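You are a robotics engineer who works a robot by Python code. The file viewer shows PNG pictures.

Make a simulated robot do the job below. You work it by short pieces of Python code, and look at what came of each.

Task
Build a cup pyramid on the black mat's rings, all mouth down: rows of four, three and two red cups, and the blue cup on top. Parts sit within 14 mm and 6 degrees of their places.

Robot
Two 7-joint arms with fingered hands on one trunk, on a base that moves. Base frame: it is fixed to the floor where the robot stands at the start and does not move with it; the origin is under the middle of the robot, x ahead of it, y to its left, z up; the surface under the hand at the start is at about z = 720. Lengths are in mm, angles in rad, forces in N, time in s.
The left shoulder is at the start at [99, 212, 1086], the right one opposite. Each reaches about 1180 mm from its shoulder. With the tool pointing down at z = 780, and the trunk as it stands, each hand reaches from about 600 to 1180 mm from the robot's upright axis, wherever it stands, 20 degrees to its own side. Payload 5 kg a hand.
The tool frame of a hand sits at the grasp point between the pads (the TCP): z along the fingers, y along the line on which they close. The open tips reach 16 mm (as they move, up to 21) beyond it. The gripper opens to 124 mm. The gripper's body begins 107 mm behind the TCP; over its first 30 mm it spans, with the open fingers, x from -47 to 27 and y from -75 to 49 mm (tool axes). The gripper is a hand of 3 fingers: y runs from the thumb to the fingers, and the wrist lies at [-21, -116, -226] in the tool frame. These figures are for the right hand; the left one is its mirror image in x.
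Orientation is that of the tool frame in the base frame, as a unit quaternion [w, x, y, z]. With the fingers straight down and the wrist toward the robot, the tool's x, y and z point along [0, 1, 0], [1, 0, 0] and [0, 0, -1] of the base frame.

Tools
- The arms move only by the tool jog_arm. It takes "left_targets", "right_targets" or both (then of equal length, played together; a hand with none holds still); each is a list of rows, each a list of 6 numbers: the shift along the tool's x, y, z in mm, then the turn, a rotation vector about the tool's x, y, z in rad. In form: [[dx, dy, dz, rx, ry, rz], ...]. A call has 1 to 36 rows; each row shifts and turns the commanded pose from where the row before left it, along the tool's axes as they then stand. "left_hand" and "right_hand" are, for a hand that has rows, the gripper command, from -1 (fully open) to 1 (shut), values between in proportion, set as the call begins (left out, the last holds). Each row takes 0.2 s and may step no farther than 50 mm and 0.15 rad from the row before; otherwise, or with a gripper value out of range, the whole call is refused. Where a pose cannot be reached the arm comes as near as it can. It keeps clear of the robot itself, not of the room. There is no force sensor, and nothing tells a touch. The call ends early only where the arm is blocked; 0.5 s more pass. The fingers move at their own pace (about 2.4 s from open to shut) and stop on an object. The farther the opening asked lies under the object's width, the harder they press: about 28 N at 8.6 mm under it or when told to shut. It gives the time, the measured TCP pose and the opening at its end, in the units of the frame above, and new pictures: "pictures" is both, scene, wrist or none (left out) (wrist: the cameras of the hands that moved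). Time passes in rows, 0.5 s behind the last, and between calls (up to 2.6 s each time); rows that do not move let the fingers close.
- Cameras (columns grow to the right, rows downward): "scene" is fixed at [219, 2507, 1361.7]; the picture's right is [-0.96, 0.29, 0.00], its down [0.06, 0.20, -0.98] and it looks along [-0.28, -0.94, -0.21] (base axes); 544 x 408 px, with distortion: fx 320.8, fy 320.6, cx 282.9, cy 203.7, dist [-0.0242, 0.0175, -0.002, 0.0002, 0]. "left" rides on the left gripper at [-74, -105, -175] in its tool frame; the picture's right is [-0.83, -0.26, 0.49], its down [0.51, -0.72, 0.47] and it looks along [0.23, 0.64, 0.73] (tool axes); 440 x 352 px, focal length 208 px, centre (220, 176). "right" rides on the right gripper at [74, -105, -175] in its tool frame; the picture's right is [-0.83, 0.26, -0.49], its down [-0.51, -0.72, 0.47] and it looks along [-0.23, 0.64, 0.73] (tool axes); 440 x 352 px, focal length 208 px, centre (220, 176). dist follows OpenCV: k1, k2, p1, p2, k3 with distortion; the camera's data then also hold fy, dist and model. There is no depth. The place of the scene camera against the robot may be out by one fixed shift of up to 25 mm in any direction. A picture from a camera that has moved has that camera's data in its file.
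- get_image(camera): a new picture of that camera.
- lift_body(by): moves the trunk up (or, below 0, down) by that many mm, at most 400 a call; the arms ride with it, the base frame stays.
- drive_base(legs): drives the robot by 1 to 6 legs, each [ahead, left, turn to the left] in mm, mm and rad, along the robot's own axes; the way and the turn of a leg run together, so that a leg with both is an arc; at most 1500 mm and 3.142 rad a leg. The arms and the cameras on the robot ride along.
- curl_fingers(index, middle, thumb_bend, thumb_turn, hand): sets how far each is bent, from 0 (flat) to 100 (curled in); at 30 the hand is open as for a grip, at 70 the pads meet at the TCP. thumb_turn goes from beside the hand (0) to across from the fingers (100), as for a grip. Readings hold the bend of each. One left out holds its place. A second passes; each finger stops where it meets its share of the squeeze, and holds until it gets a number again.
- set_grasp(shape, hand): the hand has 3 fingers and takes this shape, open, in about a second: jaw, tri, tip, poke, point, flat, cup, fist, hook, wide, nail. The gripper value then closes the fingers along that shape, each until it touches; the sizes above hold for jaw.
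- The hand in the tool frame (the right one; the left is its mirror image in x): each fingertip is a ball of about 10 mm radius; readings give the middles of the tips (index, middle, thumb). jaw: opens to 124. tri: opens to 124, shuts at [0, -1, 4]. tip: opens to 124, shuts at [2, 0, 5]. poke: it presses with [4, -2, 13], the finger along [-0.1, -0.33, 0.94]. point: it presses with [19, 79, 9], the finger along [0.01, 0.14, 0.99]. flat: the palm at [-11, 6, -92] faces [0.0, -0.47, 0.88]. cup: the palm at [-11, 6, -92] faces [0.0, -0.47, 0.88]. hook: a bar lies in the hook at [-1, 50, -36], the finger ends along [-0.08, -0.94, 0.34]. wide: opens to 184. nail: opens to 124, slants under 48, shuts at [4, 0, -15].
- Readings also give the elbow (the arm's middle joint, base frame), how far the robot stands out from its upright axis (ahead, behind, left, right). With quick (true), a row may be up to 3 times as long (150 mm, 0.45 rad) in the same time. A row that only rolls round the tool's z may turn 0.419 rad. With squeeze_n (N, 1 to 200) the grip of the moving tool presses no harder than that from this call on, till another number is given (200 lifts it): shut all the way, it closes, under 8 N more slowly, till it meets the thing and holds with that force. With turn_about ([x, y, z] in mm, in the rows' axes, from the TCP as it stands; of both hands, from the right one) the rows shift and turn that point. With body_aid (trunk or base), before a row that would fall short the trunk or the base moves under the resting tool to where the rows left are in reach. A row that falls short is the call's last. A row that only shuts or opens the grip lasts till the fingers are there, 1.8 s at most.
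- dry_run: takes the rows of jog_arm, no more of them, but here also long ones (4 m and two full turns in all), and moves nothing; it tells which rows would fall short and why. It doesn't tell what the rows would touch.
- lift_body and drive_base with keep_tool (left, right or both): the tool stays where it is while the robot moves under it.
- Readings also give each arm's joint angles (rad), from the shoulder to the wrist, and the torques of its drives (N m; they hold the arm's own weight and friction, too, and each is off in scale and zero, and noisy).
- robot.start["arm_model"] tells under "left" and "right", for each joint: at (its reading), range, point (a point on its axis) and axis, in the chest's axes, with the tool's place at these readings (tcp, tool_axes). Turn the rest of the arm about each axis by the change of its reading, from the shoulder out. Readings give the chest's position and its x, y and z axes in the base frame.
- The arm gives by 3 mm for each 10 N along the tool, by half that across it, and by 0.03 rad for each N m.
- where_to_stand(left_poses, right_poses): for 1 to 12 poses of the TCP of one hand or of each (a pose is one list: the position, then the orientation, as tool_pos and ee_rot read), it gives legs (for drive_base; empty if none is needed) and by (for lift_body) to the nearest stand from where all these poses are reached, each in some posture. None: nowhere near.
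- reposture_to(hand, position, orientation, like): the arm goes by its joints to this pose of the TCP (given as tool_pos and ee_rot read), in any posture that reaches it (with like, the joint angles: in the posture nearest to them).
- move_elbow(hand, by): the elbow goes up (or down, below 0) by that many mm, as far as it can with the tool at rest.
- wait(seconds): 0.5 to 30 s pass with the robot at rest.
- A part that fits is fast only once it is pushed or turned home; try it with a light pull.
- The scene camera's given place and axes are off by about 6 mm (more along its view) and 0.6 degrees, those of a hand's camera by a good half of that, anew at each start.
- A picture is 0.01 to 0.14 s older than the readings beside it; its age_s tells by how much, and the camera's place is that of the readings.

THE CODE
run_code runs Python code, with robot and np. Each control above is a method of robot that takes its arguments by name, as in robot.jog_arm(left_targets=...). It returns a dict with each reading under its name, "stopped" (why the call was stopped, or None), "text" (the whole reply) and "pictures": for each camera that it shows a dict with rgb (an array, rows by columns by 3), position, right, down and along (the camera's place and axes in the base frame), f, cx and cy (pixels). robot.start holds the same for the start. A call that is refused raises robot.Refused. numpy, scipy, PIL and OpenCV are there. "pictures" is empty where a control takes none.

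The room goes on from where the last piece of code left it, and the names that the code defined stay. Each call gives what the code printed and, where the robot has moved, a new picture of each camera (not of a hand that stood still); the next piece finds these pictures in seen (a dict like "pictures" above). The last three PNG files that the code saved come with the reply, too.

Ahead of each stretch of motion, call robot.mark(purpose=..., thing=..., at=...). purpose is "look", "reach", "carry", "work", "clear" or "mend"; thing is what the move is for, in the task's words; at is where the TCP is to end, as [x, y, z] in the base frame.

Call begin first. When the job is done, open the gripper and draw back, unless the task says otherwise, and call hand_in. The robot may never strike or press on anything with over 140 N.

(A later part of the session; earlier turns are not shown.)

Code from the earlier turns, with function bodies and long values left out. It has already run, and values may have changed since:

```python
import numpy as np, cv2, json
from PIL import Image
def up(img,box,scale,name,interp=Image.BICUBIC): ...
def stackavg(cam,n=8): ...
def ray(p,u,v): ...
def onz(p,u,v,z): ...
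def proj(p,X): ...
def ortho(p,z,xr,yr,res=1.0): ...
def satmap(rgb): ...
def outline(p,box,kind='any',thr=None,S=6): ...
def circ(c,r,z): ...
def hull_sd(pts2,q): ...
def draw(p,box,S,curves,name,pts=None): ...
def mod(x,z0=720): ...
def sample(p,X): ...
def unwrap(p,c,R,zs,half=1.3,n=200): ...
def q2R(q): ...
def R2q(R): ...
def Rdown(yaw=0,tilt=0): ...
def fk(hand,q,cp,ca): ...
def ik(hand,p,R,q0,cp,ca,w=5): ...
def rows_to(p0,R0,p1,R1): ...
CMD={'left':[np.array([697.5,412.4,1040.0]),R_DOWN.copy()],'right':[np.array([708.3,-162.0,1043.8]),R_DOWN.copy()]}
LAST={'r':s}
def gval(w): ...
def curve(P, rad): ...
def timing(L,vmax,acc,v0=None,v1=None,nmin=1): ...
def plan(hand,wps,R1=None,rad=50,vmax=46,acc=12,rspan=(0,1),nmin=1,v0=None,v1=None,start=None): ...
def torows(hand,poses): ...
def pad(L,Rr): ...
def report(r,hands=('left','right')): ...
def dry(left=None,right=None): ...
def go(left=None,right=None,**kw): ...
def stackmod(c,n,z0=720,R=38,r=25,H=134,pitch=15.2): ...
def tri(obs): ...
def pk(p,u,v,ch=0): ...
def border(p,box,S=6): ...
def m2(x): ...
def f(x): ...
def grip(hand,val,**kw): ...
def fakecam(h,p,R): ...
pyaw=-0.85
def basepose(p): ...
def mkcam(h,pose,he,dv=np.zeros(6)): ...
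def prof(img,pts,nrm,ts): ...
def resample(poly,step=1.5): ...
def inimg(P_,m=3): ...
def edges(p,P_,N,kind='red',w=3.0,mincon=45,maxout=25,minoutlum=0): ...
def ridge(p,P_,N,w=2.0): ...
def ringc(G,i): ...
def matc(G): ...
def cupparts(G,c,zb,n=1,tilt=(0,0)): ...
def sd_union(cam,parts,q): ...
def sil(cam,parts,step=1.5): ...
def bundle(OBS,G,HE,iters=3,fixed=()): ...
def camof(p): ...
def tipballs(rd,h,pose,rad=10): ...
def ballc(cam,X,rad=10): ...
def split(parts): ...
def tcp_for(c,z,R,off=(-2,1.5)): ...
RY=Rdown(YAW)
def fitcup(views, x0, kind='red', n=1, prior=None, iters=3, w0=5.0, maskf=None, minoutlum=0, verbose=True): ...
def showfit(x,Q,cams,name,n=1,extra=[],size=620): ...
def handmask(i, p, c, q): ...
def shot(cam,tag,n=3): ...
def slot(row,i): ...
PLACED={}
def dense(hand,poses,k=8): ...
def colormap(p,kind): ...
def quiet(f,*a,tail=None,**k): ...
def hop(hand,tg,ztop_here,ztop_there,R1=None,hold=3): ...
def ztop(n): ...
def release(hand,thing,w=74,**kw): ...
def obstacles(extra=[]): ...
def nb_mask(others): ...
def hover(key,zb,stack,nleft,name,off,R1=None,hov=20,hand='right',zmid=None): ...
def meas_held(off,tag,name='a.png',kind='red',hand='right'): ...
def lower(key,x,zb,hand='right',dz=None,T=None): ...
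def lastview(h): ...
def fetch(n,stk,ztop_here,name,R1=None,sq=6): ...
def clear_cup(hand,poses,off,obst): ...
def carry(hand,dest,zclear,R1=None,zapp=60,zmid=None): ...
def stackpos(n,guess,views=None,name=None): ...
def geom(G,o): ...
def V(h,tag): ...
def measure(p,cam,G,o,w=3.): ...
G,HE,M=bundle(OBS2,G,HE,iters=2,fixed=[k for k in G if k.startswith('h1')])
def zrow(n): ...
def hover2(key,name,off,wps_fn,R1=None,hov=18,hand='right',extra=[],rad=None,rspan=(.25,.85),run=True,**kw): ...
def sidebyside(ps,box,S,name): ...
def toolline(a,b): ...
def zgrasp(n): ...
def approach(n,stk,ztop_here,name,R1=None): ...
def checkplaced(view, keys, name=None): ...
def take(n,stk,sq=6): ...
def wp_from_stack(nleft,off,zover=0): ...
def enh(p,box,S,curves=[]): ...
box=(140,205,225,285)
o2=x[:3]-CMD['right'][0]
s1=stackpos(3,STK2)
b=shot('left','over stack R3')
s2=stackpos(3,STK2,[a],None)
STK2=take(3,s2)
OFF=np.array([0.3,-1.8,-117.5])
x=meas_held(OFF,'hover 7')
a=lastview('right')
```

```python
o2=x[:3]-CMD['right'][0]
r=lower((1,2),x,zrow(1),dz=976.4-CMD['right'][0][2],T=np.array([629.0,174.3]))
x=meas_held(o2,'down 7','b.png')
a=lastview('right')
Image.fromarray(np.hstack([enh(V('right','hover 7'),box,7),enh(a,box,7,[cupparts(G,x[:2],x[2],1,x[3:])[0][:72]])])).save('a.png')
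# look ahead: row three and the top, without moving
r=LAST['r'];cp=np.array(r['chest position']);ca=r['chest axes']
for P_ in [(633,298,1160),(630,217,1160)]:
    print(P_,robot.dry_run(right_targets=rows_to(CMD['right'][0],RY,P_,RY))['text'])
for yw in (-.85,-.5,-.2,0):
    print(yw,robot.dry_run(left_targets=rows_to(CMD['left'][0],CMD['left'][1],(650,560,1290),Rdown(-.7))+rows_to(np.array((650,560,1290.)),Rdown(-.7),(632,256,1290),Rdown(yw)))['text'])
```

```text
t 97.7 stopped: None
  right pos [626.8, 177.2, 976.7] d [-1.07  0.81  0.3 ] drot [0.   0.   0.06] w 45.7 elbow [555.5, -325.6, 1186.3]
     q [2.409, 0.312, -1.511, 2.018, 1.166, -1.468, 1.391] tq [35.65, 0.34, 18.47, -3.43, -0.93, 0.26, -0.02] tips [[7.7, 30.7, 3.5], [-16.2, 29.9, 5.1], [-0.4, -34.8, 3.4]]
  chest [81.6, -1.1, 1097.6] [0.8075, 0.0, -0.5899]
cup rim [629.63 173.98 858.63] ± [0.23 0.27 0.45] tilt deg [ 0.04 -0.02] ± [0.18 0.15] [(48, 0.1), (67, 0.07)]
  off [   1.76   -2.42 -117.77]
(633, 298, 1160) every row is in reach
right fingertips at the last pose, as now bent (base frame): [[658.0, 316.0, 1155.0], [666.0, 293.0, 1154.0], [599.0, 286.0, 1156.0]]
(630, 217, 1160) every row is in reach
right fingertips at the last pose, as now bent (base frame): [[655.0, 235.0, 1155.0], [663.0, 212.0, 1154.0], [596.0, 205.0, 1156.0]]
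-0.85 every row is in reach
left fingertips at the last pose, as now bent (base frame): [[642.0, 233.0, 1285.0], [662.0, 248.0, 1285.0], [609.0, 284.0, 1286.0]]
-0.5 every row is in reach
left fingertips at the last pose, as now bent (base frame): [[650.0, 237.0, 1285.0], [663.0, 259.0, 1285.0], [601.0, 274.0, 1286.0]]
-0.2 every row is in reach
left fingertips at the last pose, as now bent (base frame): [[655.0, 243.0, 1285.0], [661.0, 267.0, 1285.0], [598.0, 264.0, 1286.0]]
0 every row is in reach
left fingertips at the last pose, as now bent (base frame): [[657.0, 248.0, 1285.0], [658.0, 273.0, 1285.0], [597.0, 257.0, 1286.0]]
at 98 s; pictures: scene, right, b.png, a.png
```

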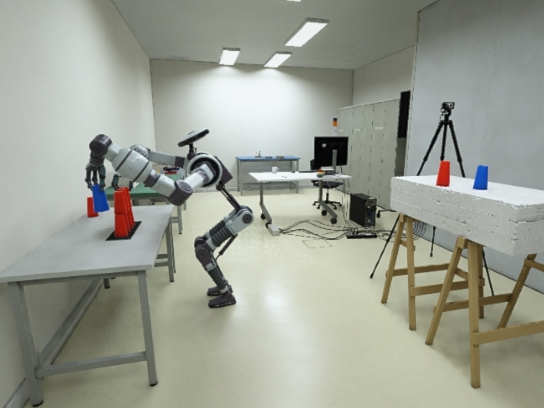

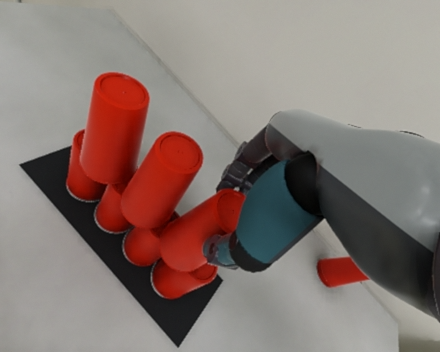

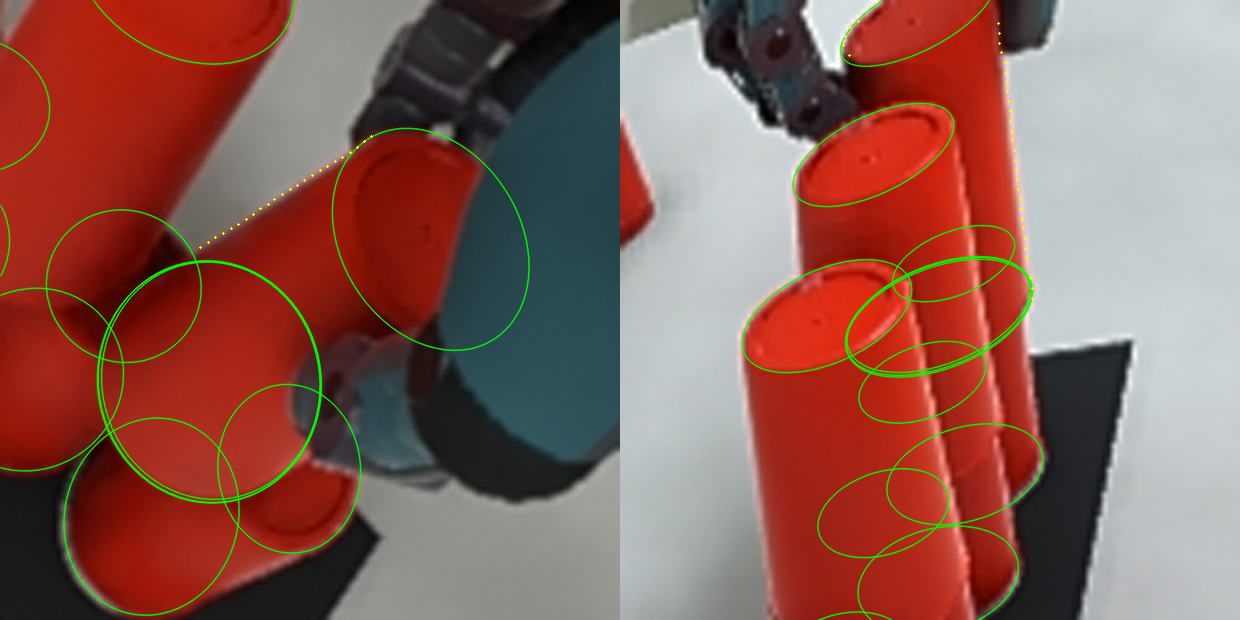

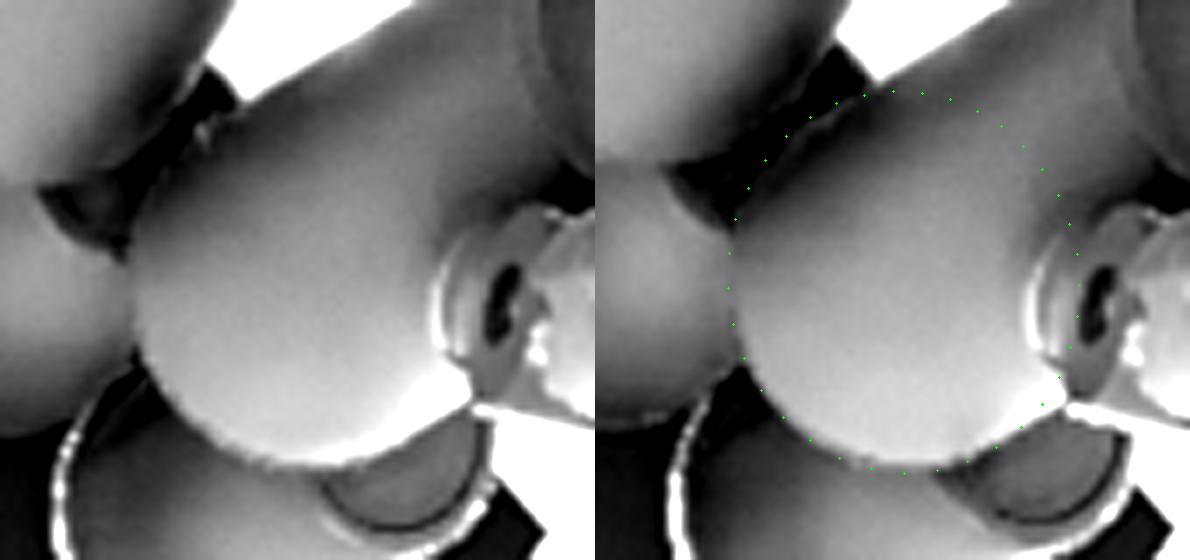

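```python
PLACED[(1,2)]=np.r_[629.4,174.0,zrow(1)]
park2=np.array([665,620,1278.])
c=fakecam('left',park2,Rdown(pyaw))
for X in [(636,373,724),(627,135,724),(634,296,994),(634,296,1147),(630,215,1147),(936,-207,720),(936,-207,870)]: print(X,proj(c,X))
s1=stackpos(2,STK2);assert np.linalg.norm(s1-STK2)<8
STK2=STK2-[0.7,0.5]
def approach(n,stk,ztop_here,name,R1=None,left=None):
    R1=CMD['right'][1] if R1 is None else R1
    tg=tcp_for(stk,zgrasp(n),R1,(-2,1.0));p0=CMD['right'][0]
    z1=ztop_here+31;pre=np.r_[tg[:2],ztop(n)+30]
    u=tg[:2]-p0[:2];u/=np.linalg.norm(u)
    wps=[np.r_[p0[:2],z1+25],np.r_[p0[:2]+130*u,z1+20],np.r_[tg[:2],ztop(n)+62],pre]
    pR=[tuple(CMD['right'])]*3+plan('right',wps,R1,rad=[(25,50),(60,80),(70,28)],acc=11,v1=4,rspan=(.2,.8))
    if left: left=[tuple(CMD['left'])]*6+left
    t=quiet(dry,right=pR,left=left);assert 'every row' in t,t
    robot.mark(purpose='reach',thing=name,at=[float(v) for v in tg])
    return go(right=pR,left=left,right_hand=gval(74))
r=approach(2,STK2,zrow(2),'red cup 8 on the right stack',left=plan('left',[park2],vmax=26,acc=6))
a=shot('right','over stack R2');b=shot('left','over stack R2')
s2=stackpos(2,STK2,[a],None);print(s2-STK2)
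checkplaced(b,list(PLACED),'c.png')
```

```text
(636, 373, 724) [335.29 203.6 ]
(627, 135, 724) [349.09 143.77]
(634, 296, 994) [332.19 133.68]
(634, 296, 1147) [324.55  84.02]
(630, 215, 1147) [334.12  54.42]
(936, -207, 720) [287.93  88.4 ]
(936, -207, 870) [279.63  62.69]
cup rim [ 934.07 -205.98  721.12] ± [0.52 1.01 0.01] tilt deg [-0. -0.] ± [0.01 0.01] [(109, 0.24)]
t 103.4 stopped: None
  left pos [666.7, 621.0, 1278.7] d [1.7 1.  0.7] drot [0.   0.   0.03] w 38.0 elbow [319.3, 629.2, 1180.1]
     q [2.501, 1.112, -0.913, 1.056, 1.749, -1.997, -0.675] tq [29.32, -11.08, 12.45, 4.92, 0.73, 1.01, 0.58] tips [[-9.1, 23.9, 5.0], [16.6, 24.0, 5.4], [-0.7, -35.8, 4.4]]
  right pos [933.2, -208.5, 900.1] d [-0.38 -1.68 -1.17] drot [-0.09  0.07  0.06] w 71.4 elbow [470.7, -518.2, 1089.2]
     q [2.192, 0.764, -1.48, 1.45, 1.325, -1.049, 0.389] tq [42.92, -1.11, 21.62, 1.48, -0.48, 1.34, -0.16] tips [[9.0, 45.5, 4.1], [-15.6, 45.9, 4.9], [0.0, -47.7, 2.7]]
  chest [82.1, 0.3, 1098.9] [0.8084, 0.0, -0.5886]
cup rim [ 935.69 -208.22  721.12] ± [0.15 0.12 0.01] tilt deg [ 0. -0.] ± [0.01 0.01] [(181, 0.13)]
[0.48 0.13]
outline px {(0, 0): (40, 0.21), (0, 1): (25, 0.48), (0, 2): (23, 0.51), (0, 3): (22, 0.56), (1, 0): (46, 0.24), (1, 1): (27, 0.24), (1, 2): (76, 0.25)}
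at 103 s; pictures: scene, right, left, c.png
```

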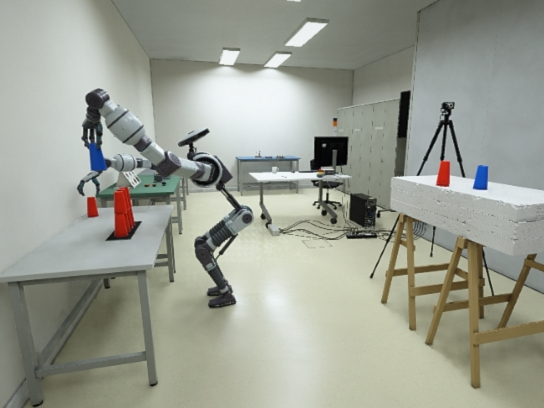

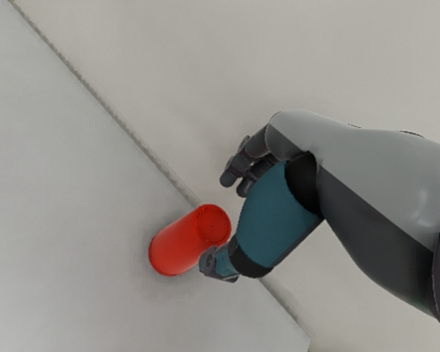

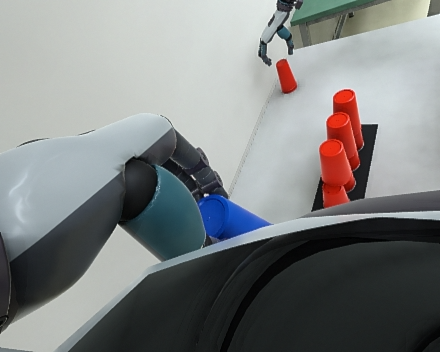

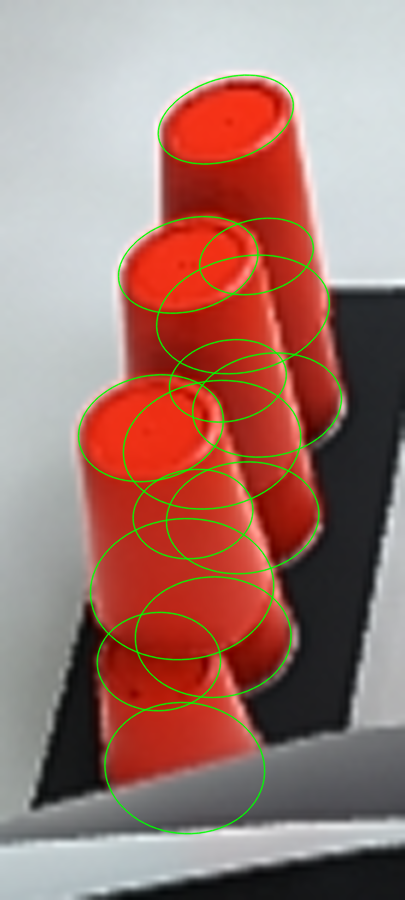

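```python
STK2=take(2,s2)
gz=LAST['r']['right_tool_pos'][2]-CMD['right'][0][2]
OFF=np.array([0.8,-2.0,-117.3])
def wp_high(nleft,off):
    def f(p,d):
        zt=(ztop(nleft)+10-off[2]+50) if nleft else p[2]+130
        m=p+(d-p)*.62;m[2]=d[2]+36
        return [np.r_[p[:2],zt],m,d+[0,0,36],d]
    return f
r=hover2((2,0),'red cup 8 to the left of row three',OFF,wp_high(1,OFF),rad=[(48,70),(110,90),(60,26)],extra=[(STK2[0],STK2[1],G['z0'],1)])
x=meas_held(OFF,'hover 8');print(slot(2,0),zrow(2))
a=lastview('right')
Image.fromarray(np.hstack([enh(a,box,7),enh(a,box,7,[cupparts(G,x[:2],x[2],1,x[3:])[0][:72]])])).save('b.png')
```

```text
t 104.7 stopped: None
  right pos [932.2, -207.5, 852.9] d [-1.86 -0.82 -1.52] drot [-0.09  0.07  0.06] w 71.4 elbow [467.0, -519.2, 1066.3]
     q [2.155, 0.768, -1.513, 1.456, 1.293, -0.988, 0.408] tq [43.81, -0.03, 20.38, 1.75, -0.1, 1.27, -0.09] tips [[9.0, 45.5, 4.1], [-15.6, 45.9, 4.9], [0.0, -47.7, 2.7]]
  chest [83.0, 0.0, 1097.3] [0.8072, 0.0, -0.5903]
cup rim [ 935.4  -207.8   721.12] ± [0.15 0.1  0.01] tilt deg [-0. -0.] ± [0.01 0.01] [(132, 0.16)]
t 106.2 stopped: None
  right pos [932.1, -207.5, 853.4] d [-1.96 -0.82 -1.02] drot [-0.09  0.07  0.06] w 49.4 elbow [467.0, -519.2, 1066.3]
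     q [2.155, 0.768, -1.513, 1.456, 1.293, -0.99, 0.408] tq [41.66, 0.27, 22.25, 1.48, -0.39, 1.34, -0.18] tips [[7.8, 33.8, 4.9], [-16.3, 32.6, 4.8], [-0.2, -35.2, 3.4]]
  chest [82.9, 0.1, 1097.3] [0.8072, 0.0, -0.5902]
21 [ 632.83  298.66 1129.07] gaps [153.9 153.5 154.  181.4  18.   18.   54.1   7.6]
t 111.0 stopped: None
  right pos [632.5, 298.6, 1126.7] d [-0.33 -0.06 -2.37] drot [-0.09  0.07  0.06] w 46.9 elbow [536.8, -199.9, 1287.2]
     q [2.63, 0.051, -1.435, 1.646, 1.391, -1.503, 1.286] tq [35.67, 6.9, 18.88, -6.59, -1.5, 0.65, -0.17] tips [[9.0, 33.0, 4.8], [-16.1, 31.8, 5.2], [-0.3, -35.8, 4.3]]
  chest [83.4, 0.7, 1096.6] [0.8067, 0.0, -0.5909]
cup rim [ 634.94  297.2  1010.73] ± [0.34 0.23 0.25] tilt deg [-0.5   0.05] ± [0.22 0.14] [(55, 0.11), (98, 0.13)]
  off [   2.11   -1.46 -118.33]
[633.63 296.66] 993.7665729597296
at 111 s; pictures: scene, right, a.png, b.png
```

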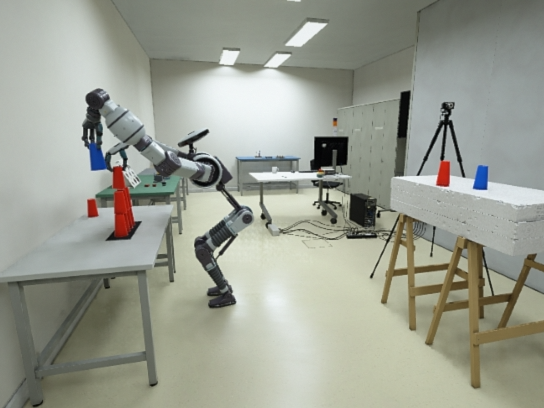

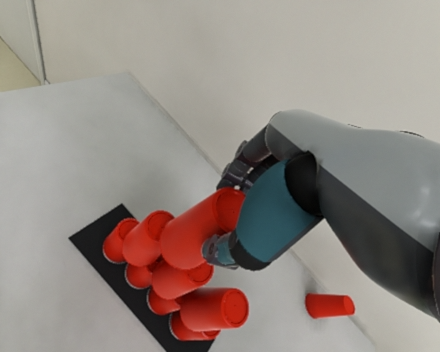

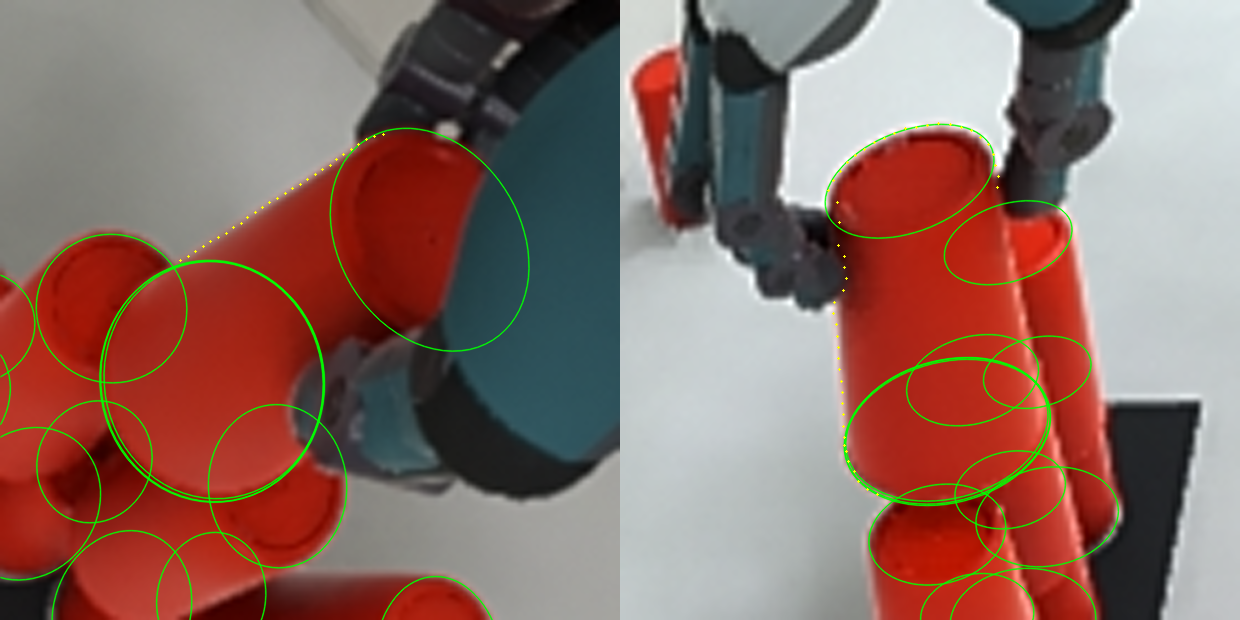

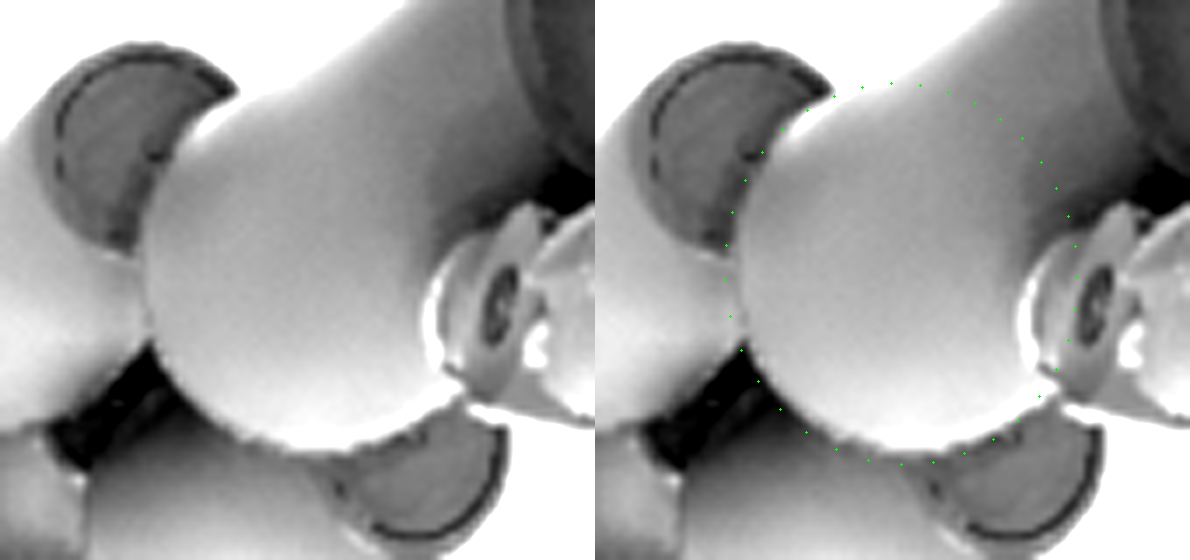

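```python
x[0]+=.4;o2=x[:3]-CMD['right'][0]
r=lower((2,0),x,zrow(2),dz=-17.0,T=np.array([633.0,296.2]))
x=meas_held(o2,'down 8','b.png')
a=lastview('right')
Image.fromarray(np.hstack([enh(V('right','hover 8'),box,7),enh(a,box,7,[cupparts(G,x[:2],x[2],1,x[3:])[0][:72]])])).save('a.png')
```

```text
t 111.9 stopped: None
  right pos [631.3, 297.1, 1110.5] d [ 0.81 -0.56 -1.57] drot [-0.09  0.07  0.06] w 46.9 elbow [535.9, -203.3, 1278.9]
     q [2.613, 0.054, -1.445, 1.67, 1.372, -1.496, 1.309] tq [36.42, 6.73, 19.82, -6.32, -1.28, 0.61, -0.2] tips [[9.0, 33.0, 4.8], [-16.1, 31.8, 5.2], [-0.3, -35.8, 4.3]]
  chest [83.7, 0.7, 1096.6] [0.8065, 0.0, -0.5912]
cup rim [632.82 296.34 994.76] ± [0.33 0.27 0.25] tilt deg [-0.61  0.03] ± [0.24 0.16] [(49, 0.12), (82, 0.11)]
  off [   2.33   -1.32 -117.31]
at 112 s; pictures: scene, right, b.png, a.png
```

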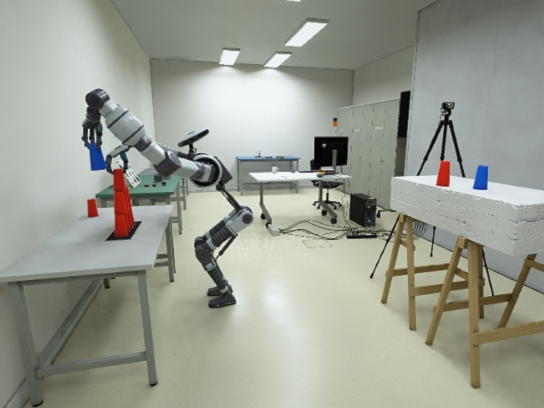

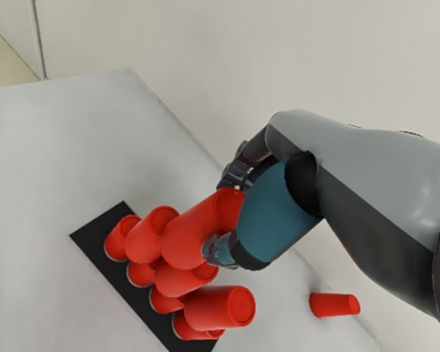

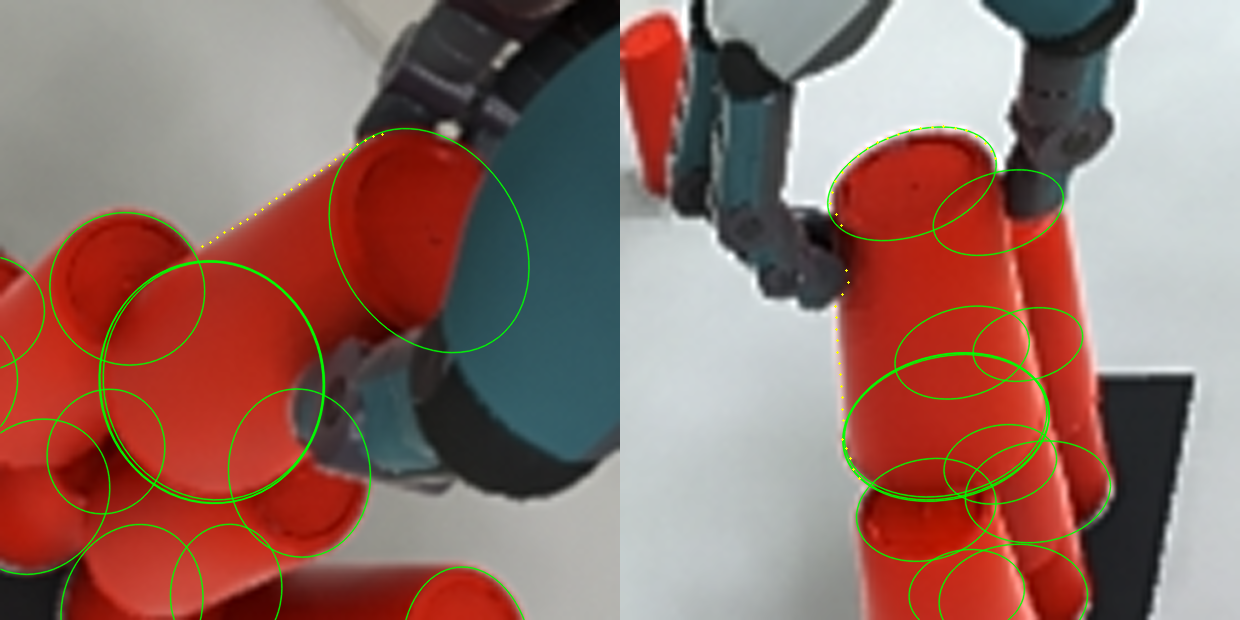

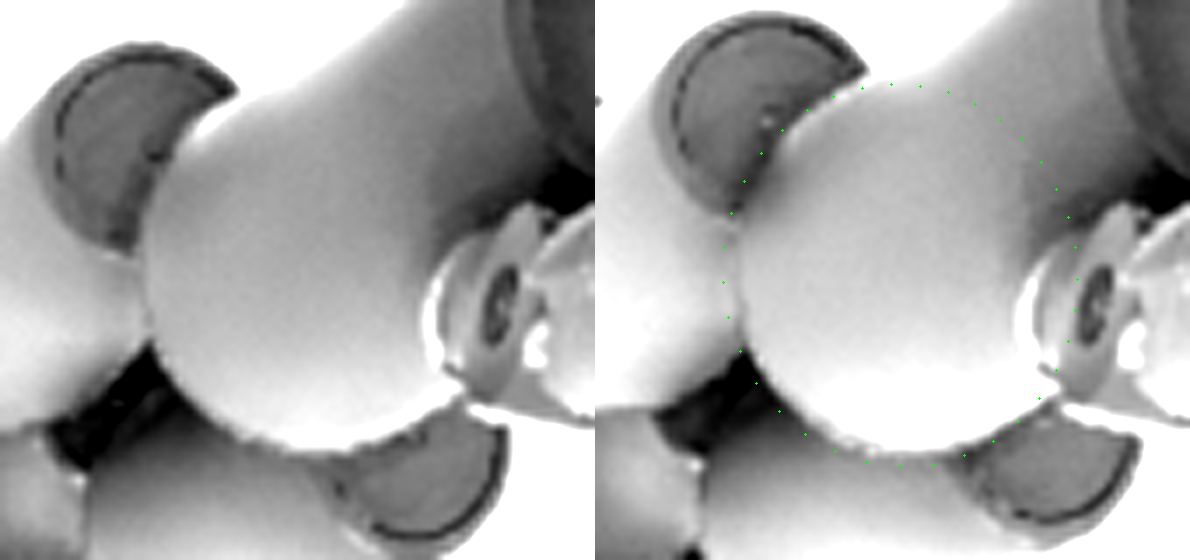

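```python
o2=x[:3]-CMD['right'][0]
r=go(right=[(CMD['right'][0]-[0,0,1.4],CMD['right'][1])])
x=meas_held(o2+[0,0,.7],'down 8b','b.png')
a=lastview('right')
Image.fromarray(np.hstack([enh(V('right','down 8'),box,7),enh(a,box,7)])).save('a.png')
```

```text
t 112.6 stopped: None
  right pos [630.6, 298.2, 1110.8] d [0.11 0.54 0.13] drot [-0.09  0.07  0.06] w 46.9 elbow [539.7, -201.4, 1276.4]
     q [2.611, 0.051, -1.445, 1.669, 1.372, -1.496, 1.307] tq [34.9, 4.72, 18.27, -6.23, -1.05, 0.39, -0.16] tips [[9.0, 33.0, 4.8], [-16.1, 31.8, 5.2], [-0.3, -35.8, 4.3]]
  chest [83.4, 0.5, 1096.6] [0.8067, 0.0001, -0.5909]
cup rim [632.22 296.12 993.85] ± [0.35 0.28 0.27] tilt deg [-0.11  0.35] ± [0.25 0.16] [(48, 0.1), (83, 0.15)]
  off [   1.73   -1.54 -116.82]
at 113 s; pictures: scene, b.png, a.png
```

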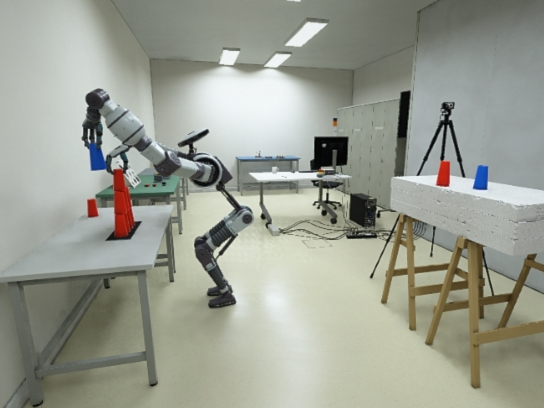

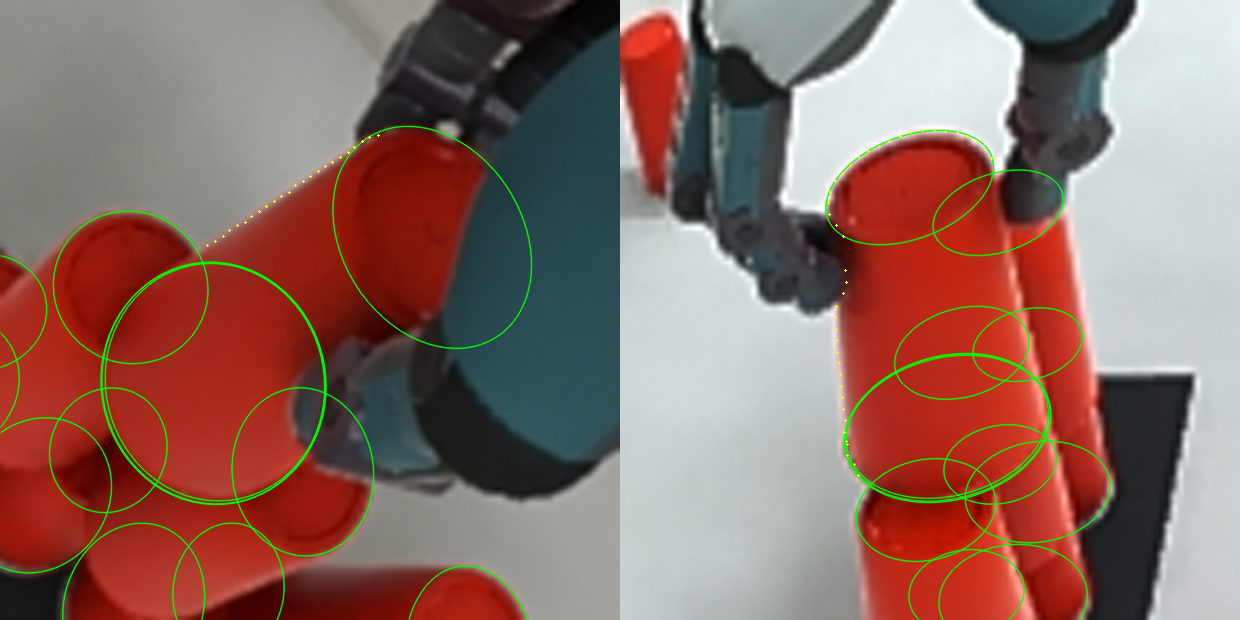

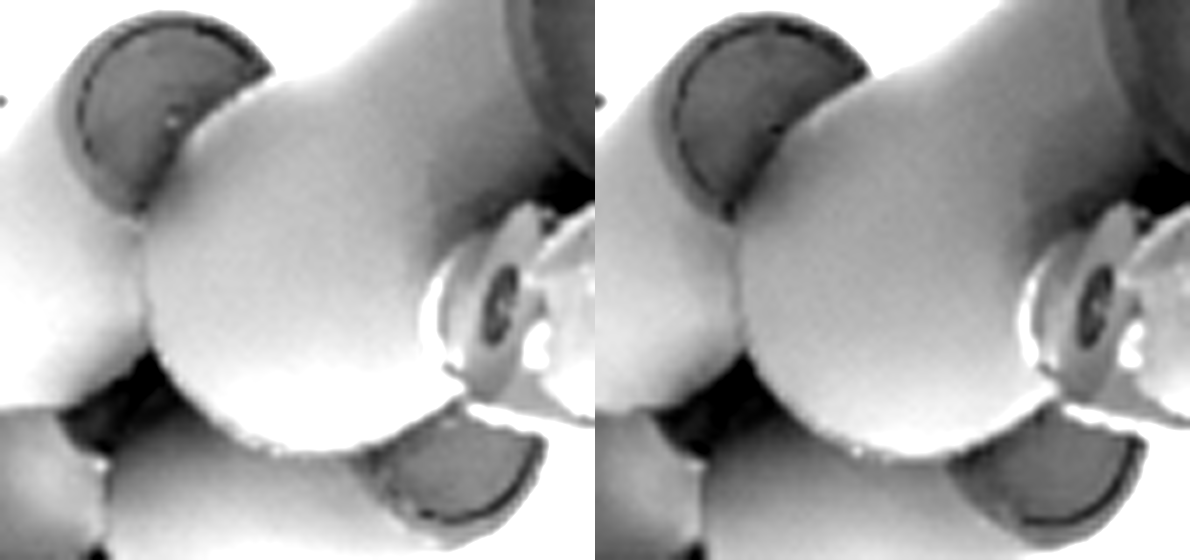

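```python
PLACED[(2,0)]=np.r_[632.7,296.2,zrow(2)]
s1=stackpos(1,STK2,[lastview('right')]) if False else None
v=V('right','down 8b');xs,Q,cams=fitcup([v],np.r_[STK2,G['z0'],0,0],prior=[30,30,.01,.0001,.0001],minoutlum=100,w0=4);assert len(Q[0])>45 and np.linalg.norm(xs[:2]-STK2)<8
STK2=STK2-[0.7,0.3]
r=approach(1,STK2,zrow(3),'red cup 9, the last of the right stack')
a=shot('right','over stack R1');b=shot('left','over stack R1')
s2=stackpos(1,STK2,[a],None);print(s2-STK2)
checkplaced(b,list(PLACED),'c.png')
assert np.linalg.norm(s2-STK2)<8
STK2=take(1,s2)
OFF=np.array([1.3,-1.2,-117.5])
def wp9(p,d):
    m=p+(d-p)*.6;m[2]=d[2]+36
    return [p+[0,0,90],m,d+[0,0,36],d]
r=hover2((2,1),'red cup 9 to the right of row three',OFF+[0,1.2,0],wp9,rad=[(70,70),(110,90),(60,26)])
x=meas_held(OFF,'hover 9');print(slot(2,1),zrow(2))
a=lastview('right')
Image.fromarray(np.hstack([enh(a,box,7),enh(a,box,7,[cupparts(G,x[:2],x[2],1,x[3:])[0][:72]])])).save('b.png')
```

```text
cup rim [ 935.32 -209.86  720.82] ± [0.4  0.49 0.01] tilt deg [-0. -0.] ± [0.01 0.01] [(129, 0.16)]
t 118.7 stopped: None
  right pos [933.1, -207.3, 884.9] d [ 0.02 -0.74 -0.98] drot [-0.09  0.07  0.06] w 71.5 elbow [468.9, -516.5, 1089.2]
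     q [2.199, 0.768, -1.513, 1.452, 1.328, -1.021, 0.396] tq [43.72, -0.38, 20.64, 0.04, -0.43, 1.41, -0.07] tips [[9.0, 46.2, 5.5], [-15.8, 46.1, 4.8], [-0.3, -48.8, 2.0]]
  chest [82.4, -0.7, 1098.5] [0.8077, 0.0, -0.5896]
cup rim [ 934.12 -209.56  721.12] ± [0.14 0.13 0.01] tilt deg [-0. -0.] ± [0.01 0.01] [(173, 0.17)]
[-0.58 -1.46]
outline px {(0, 0): (49, 0.45), (0, 1): (25, 0.52), (0, 2): (25, 0.55), (0, 3): (21, 0.52), (1, 0): (37, 0.32), (1, 1): (0, None), (1, 2): (47, 0.3), (2, 0): (90, 0.78)}
t 119.9 stopped: None
  right pos [933.5, -208.2, 838.8] d [ 1.01 -0.17 -0.23] drot [-0.09  0.07  0.06] w 71.5 elbow [465.3, -517.8, 1069.1]
     q [2.154, 0.771, -1.539, 1.459, 1.29, -0.962, 0.417] tq [42.5, -0.89, 21.94, 1.06, -0.31, 1.41, -0.22] tips [[9.0, 46.2, 5.5], [-15.8, 46.1, 4.8], [-0.3, -48.8, 2.0]]
  chest [82.9, -0.6, 1097.5] [0.8071, 0.0, -0.5904]
cup rim [ 935.27 -209.95  721.12] ± [0.13 0.1  0.01] tilt deg [-0. -0.] ± [0.01 0.01] [(143, 0.13)]
t 121.4 stopped: None
  right pos [933.7, -207.9, 838.9] d [ 1.21  0.13 -0.13] drot [-0.09  0.07  0.06] w 49.7 elbow [468.0, -516.4, 1069.8]
     q [2.154, 0.771, -1.539, 1.459, 1.29, -0.962, 0.415] tq [42.29, 1.55, 21.62, 1.83, -0.35, 1.31, -0.13] tips [[8.8, 32.5, 5.4], [-14.9, 33.8, 5.2], [0.1, -37.3, 2.9]]
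  chest [82.9, -0.5, 1097.5] [0.8071, 0.0, -0.5904]
19 [ 629.2   216.22 1129.27] gaps [180.8 153.8 153.5 154.   59.8  18.   18.    5.6]
t 125.7 stopped: None
  right pos [628.6, 216.4, 1129.9] d [-0.6   0.18  0.63] drot [-0.09  0.07  0.06] w 47.2 elbow [527.8, -280.9, 1287.7]
     q [2.625, 0.22, -1.426, 1.81, 1.414, -1.508, 1.283] tq [36.09, 4.23, 19.76, -7.23, -1.21, 0.57, -0.06] tips [[8.6, 32.6, 4.5], [-15.7, 32.5, 5.2], [-0.5, -35.9, 4.0]]
  chest [83.0, -0.3, 1097.4] [0.8074, 0.0, -0.59]
cup rim [ 629.88  214.42 1011.03] ± [0.29 0.23 0.24] tilt deg [ 0.02 -0.36] ± [0.21 0.14] [(53, 0.09), (98, 0.11)]
  off [   0.69   -1.8  -118.23]
[630.5  216.22] 993.7665729597296
at 126 s; pictures: scene, right, c.png, a.png, b.png
```

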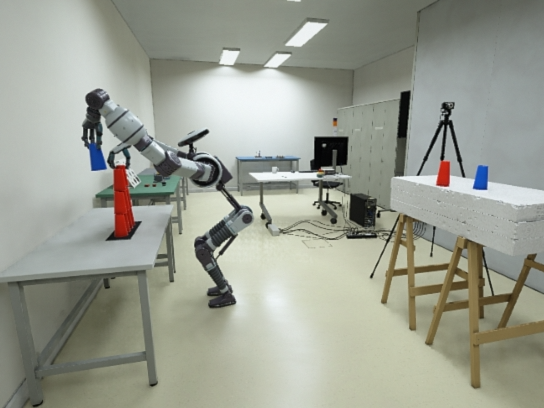

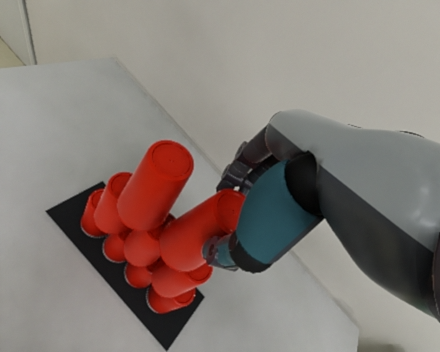

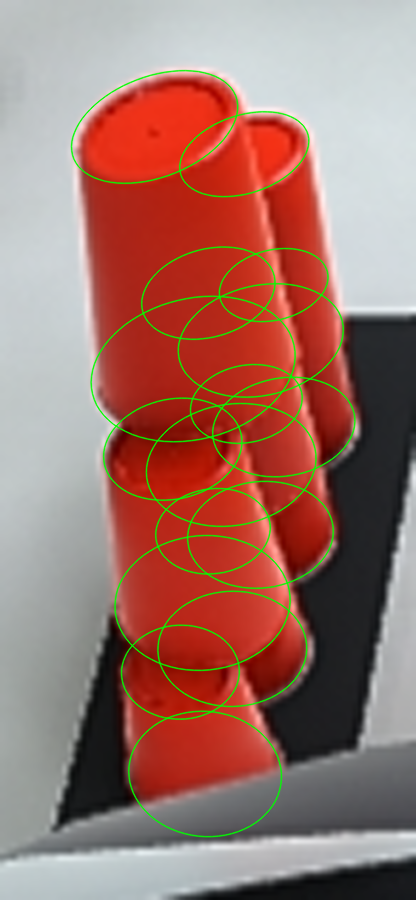

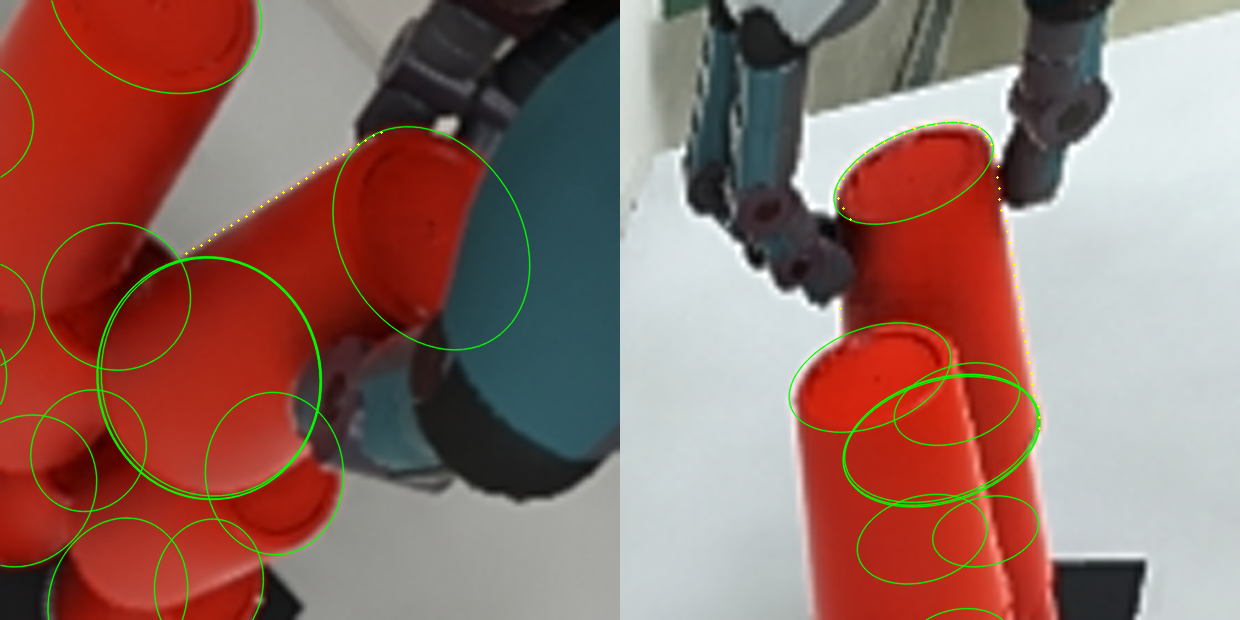

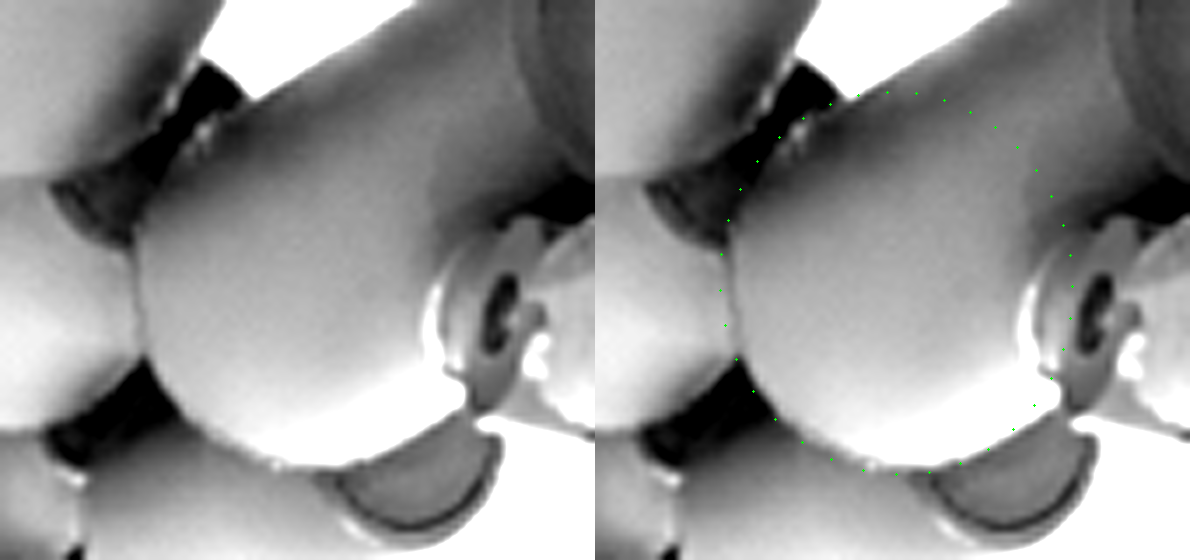

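```python
PLACED[(2,0)]=np.r_[631.3,296.0,zrow(2)]
o2=x[:3]-CMD['right'][0]
r=lower((2,1),x,zrow(2),dz=-17.9,T=np.array([630.9,215.3]))
x=meas_held(o2,'down 9','b.png')
a=lastview('right')
Image.fromarray(np.hstack([enh(V('right','hover 9'),box,7),enh(a,box,7,[cupparts(G,x[:2],x[2],1,x[3:])[0][:72]])])).save('a.png')
```

```text
t 126.8 stopped: None
  right pos [631.4, 216.2, 1111.4] d [ 1.19 -0.9   0.03] drot [0.   0.   0.06] w 46.7 elbow [534.3, -282.2, 1276.6]
     q [2.604, 0.22, -1.438, 1.827, 1.388, -1.497, 1.297] tq [34.64, 2.95, 17.75, -5.79, -1.05, 0.45, -0.15] tips [[8.6, 32.6, 4.5], [-15.7, 32.5, 5.2], [0.5, -36.2, 4.0]]
  chest [82.7, -0.4, 1097.5] [0.8076, 0.0001, -0.5897]
cup rim [631.21 214.58 993.96] ± [0.58 0.28 0.24] tilt deg [ 0.33 -0.13] ± [0.35 0.16] [(48, 0.09), (69, 0.16)]
  off [   0.99   -2.53 -117.4 ]
at 127 s; pictures: scene, right, b.png, a.png
```

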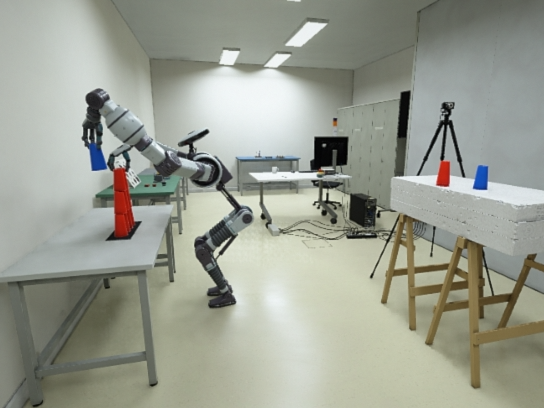

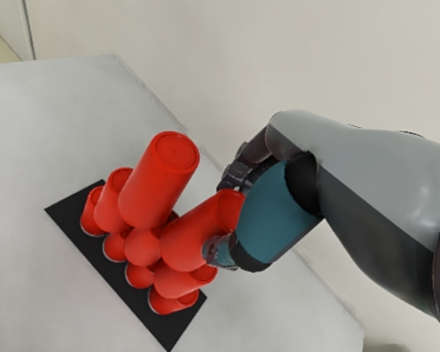

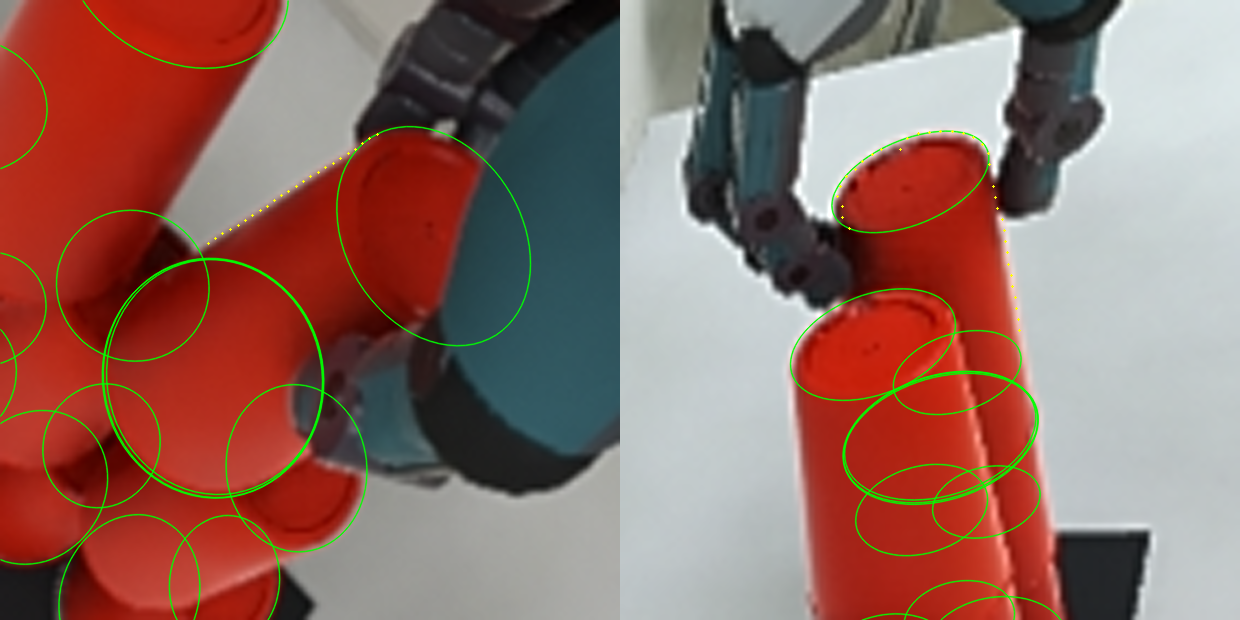

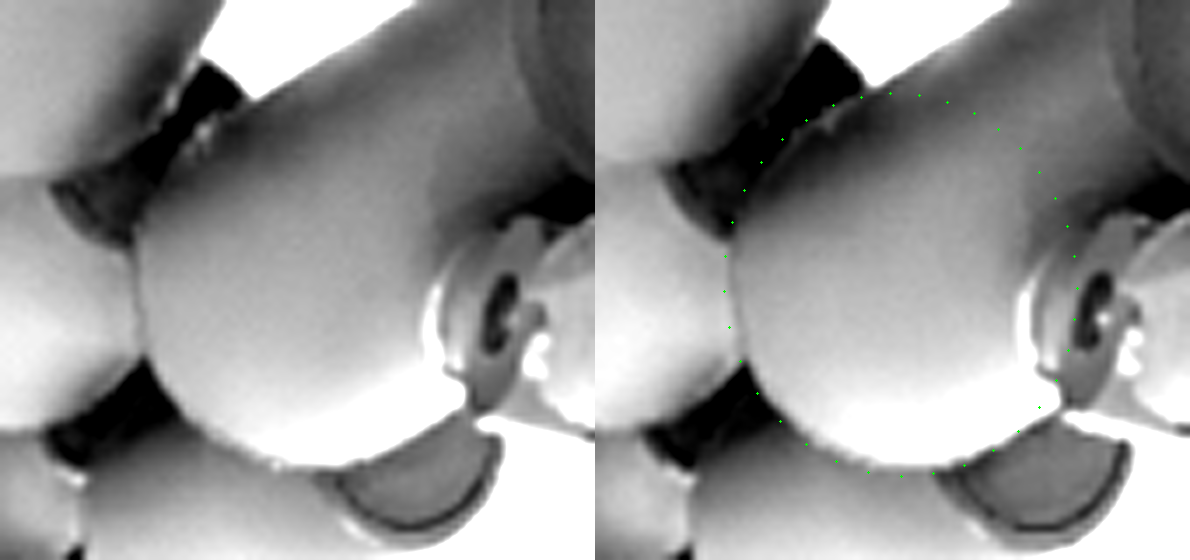

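```python
PLACED[(2,1)]=np.r_[631.0,214.7,zrow(2)]
res=[]
for tag in ('hover 5','down 5'):
    a=V('left',tag);b=V('right',tag);pos,Rl_=a['cmd']
    xb,Q,cams=fitcup([a,b],np.r_[pos[0]-2,pos[1]+5,pos[2]-118,0,0],'blue',prior=[30,30,5,.1,.1],maskf=handmask,minoutlum=90,w0=6,iters=4)
    ax=np.r_[xb[3:],1];ax/=np.linalg.norm(ax)
    res.append(np.r_[Rl_.T@(xb[:3]-pos),Rl_.T@ax]);print('tool frame',res[-1][:3],np.degrees(res[-1][3:5]))
showfit(xb,Q,cams,'a.png')
BL=np.mean(res,0)
for P_,yw,tl in [((660,-110,1290),.85,0),((680,-130,1250),.9,.35),((680,-130,1200),.9,.45),((680,-130,1200),.75,.6)]:
    c=fakecam('right',np.array(P_,float),Rdown(yw,tl))
    print(P_,yw,tl,c['position'],[proj(c,X).round() for X in [(631,255,1290),(631,255,1129),(627,135,724),(636,376,724)]])
r=LAST['r'];cp=np.array(r['chest position']);ca=r['chest axes']
for yw in (-.5,-.25,0):
    q,e,pts=ik('left',np.array((631,255,1265.)),Rdown(yw),np.array(r['left_joint angles']),cp,ca);print(yw,q,round(e,1),pts[3],pts[5])
```

```text
cup rim [669.15 646.21 947.36] ± [0.2  0.19 0.2 ] tilt deg [-0.15 -0.76] ± [0.31 0.16] [(96, 0.12), (168, 0.35)]
tool frame [  3.46  -5.22 117.64] [-0.62  0.47]
cup rim [666.82 645.45 947.42] ± [0.17 0.18 0.17] tilt deg [ 1.75 -0.82] ± [0.35 0.18] [(112, 0.14), (144, 0.28)]
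tool frame [  1.21  -6.2  117.58] [0.77 1.77]
(660, -110, 1290) 0.85 0 [ 535.11 -140.05 1465.  ] [array([122.,  -4.]), array([111.,  81.]), array([103., 206.]), array([ 95., 146.])]
(680, -130, 1250) 0.9 0.35 [ 523.42 -208.27 1378.39] [array([114.,  24.]), array([ 90., 103.]), array([ 54., 255.]), array([ 55., 188.])]
(680, -130, 1200) 0.9 0.45 [ 515.95 -217.69 1311.91] [array([120.,  11.]), array([90., 94.]), array([ 42., 264.]), array([ 44., 194.])]
(680, -130, 1200) 0.75 0.6 [ 493.85 -202.28 1285.15] [array([80., 12.]), array([ 45., 101.]), array([-15., 308.]), array([-21., 222.])]
-0.5 [ 2.48  1.   -0.97  1.85  1.71 -1.73  0.44] 0.2 [ 365.33  597.84 1184.47] [ 539.81  329.25 1490.61]
-0.25 [ 2.5   0.98 -0.98  1.9   1.6  -1.81  0.68] 0.2 [ 370.41  592.47 1191.25] [ 524.3   304.36 1490.62]
0 [ 2.52  0.95 -0.99  1.93  1.5  -1.93  0.91] 0.2 [ 381.25  582.13 1199.36] [ 515.44  276.41 1490.63]
at 127 s; pictures: a.png
```

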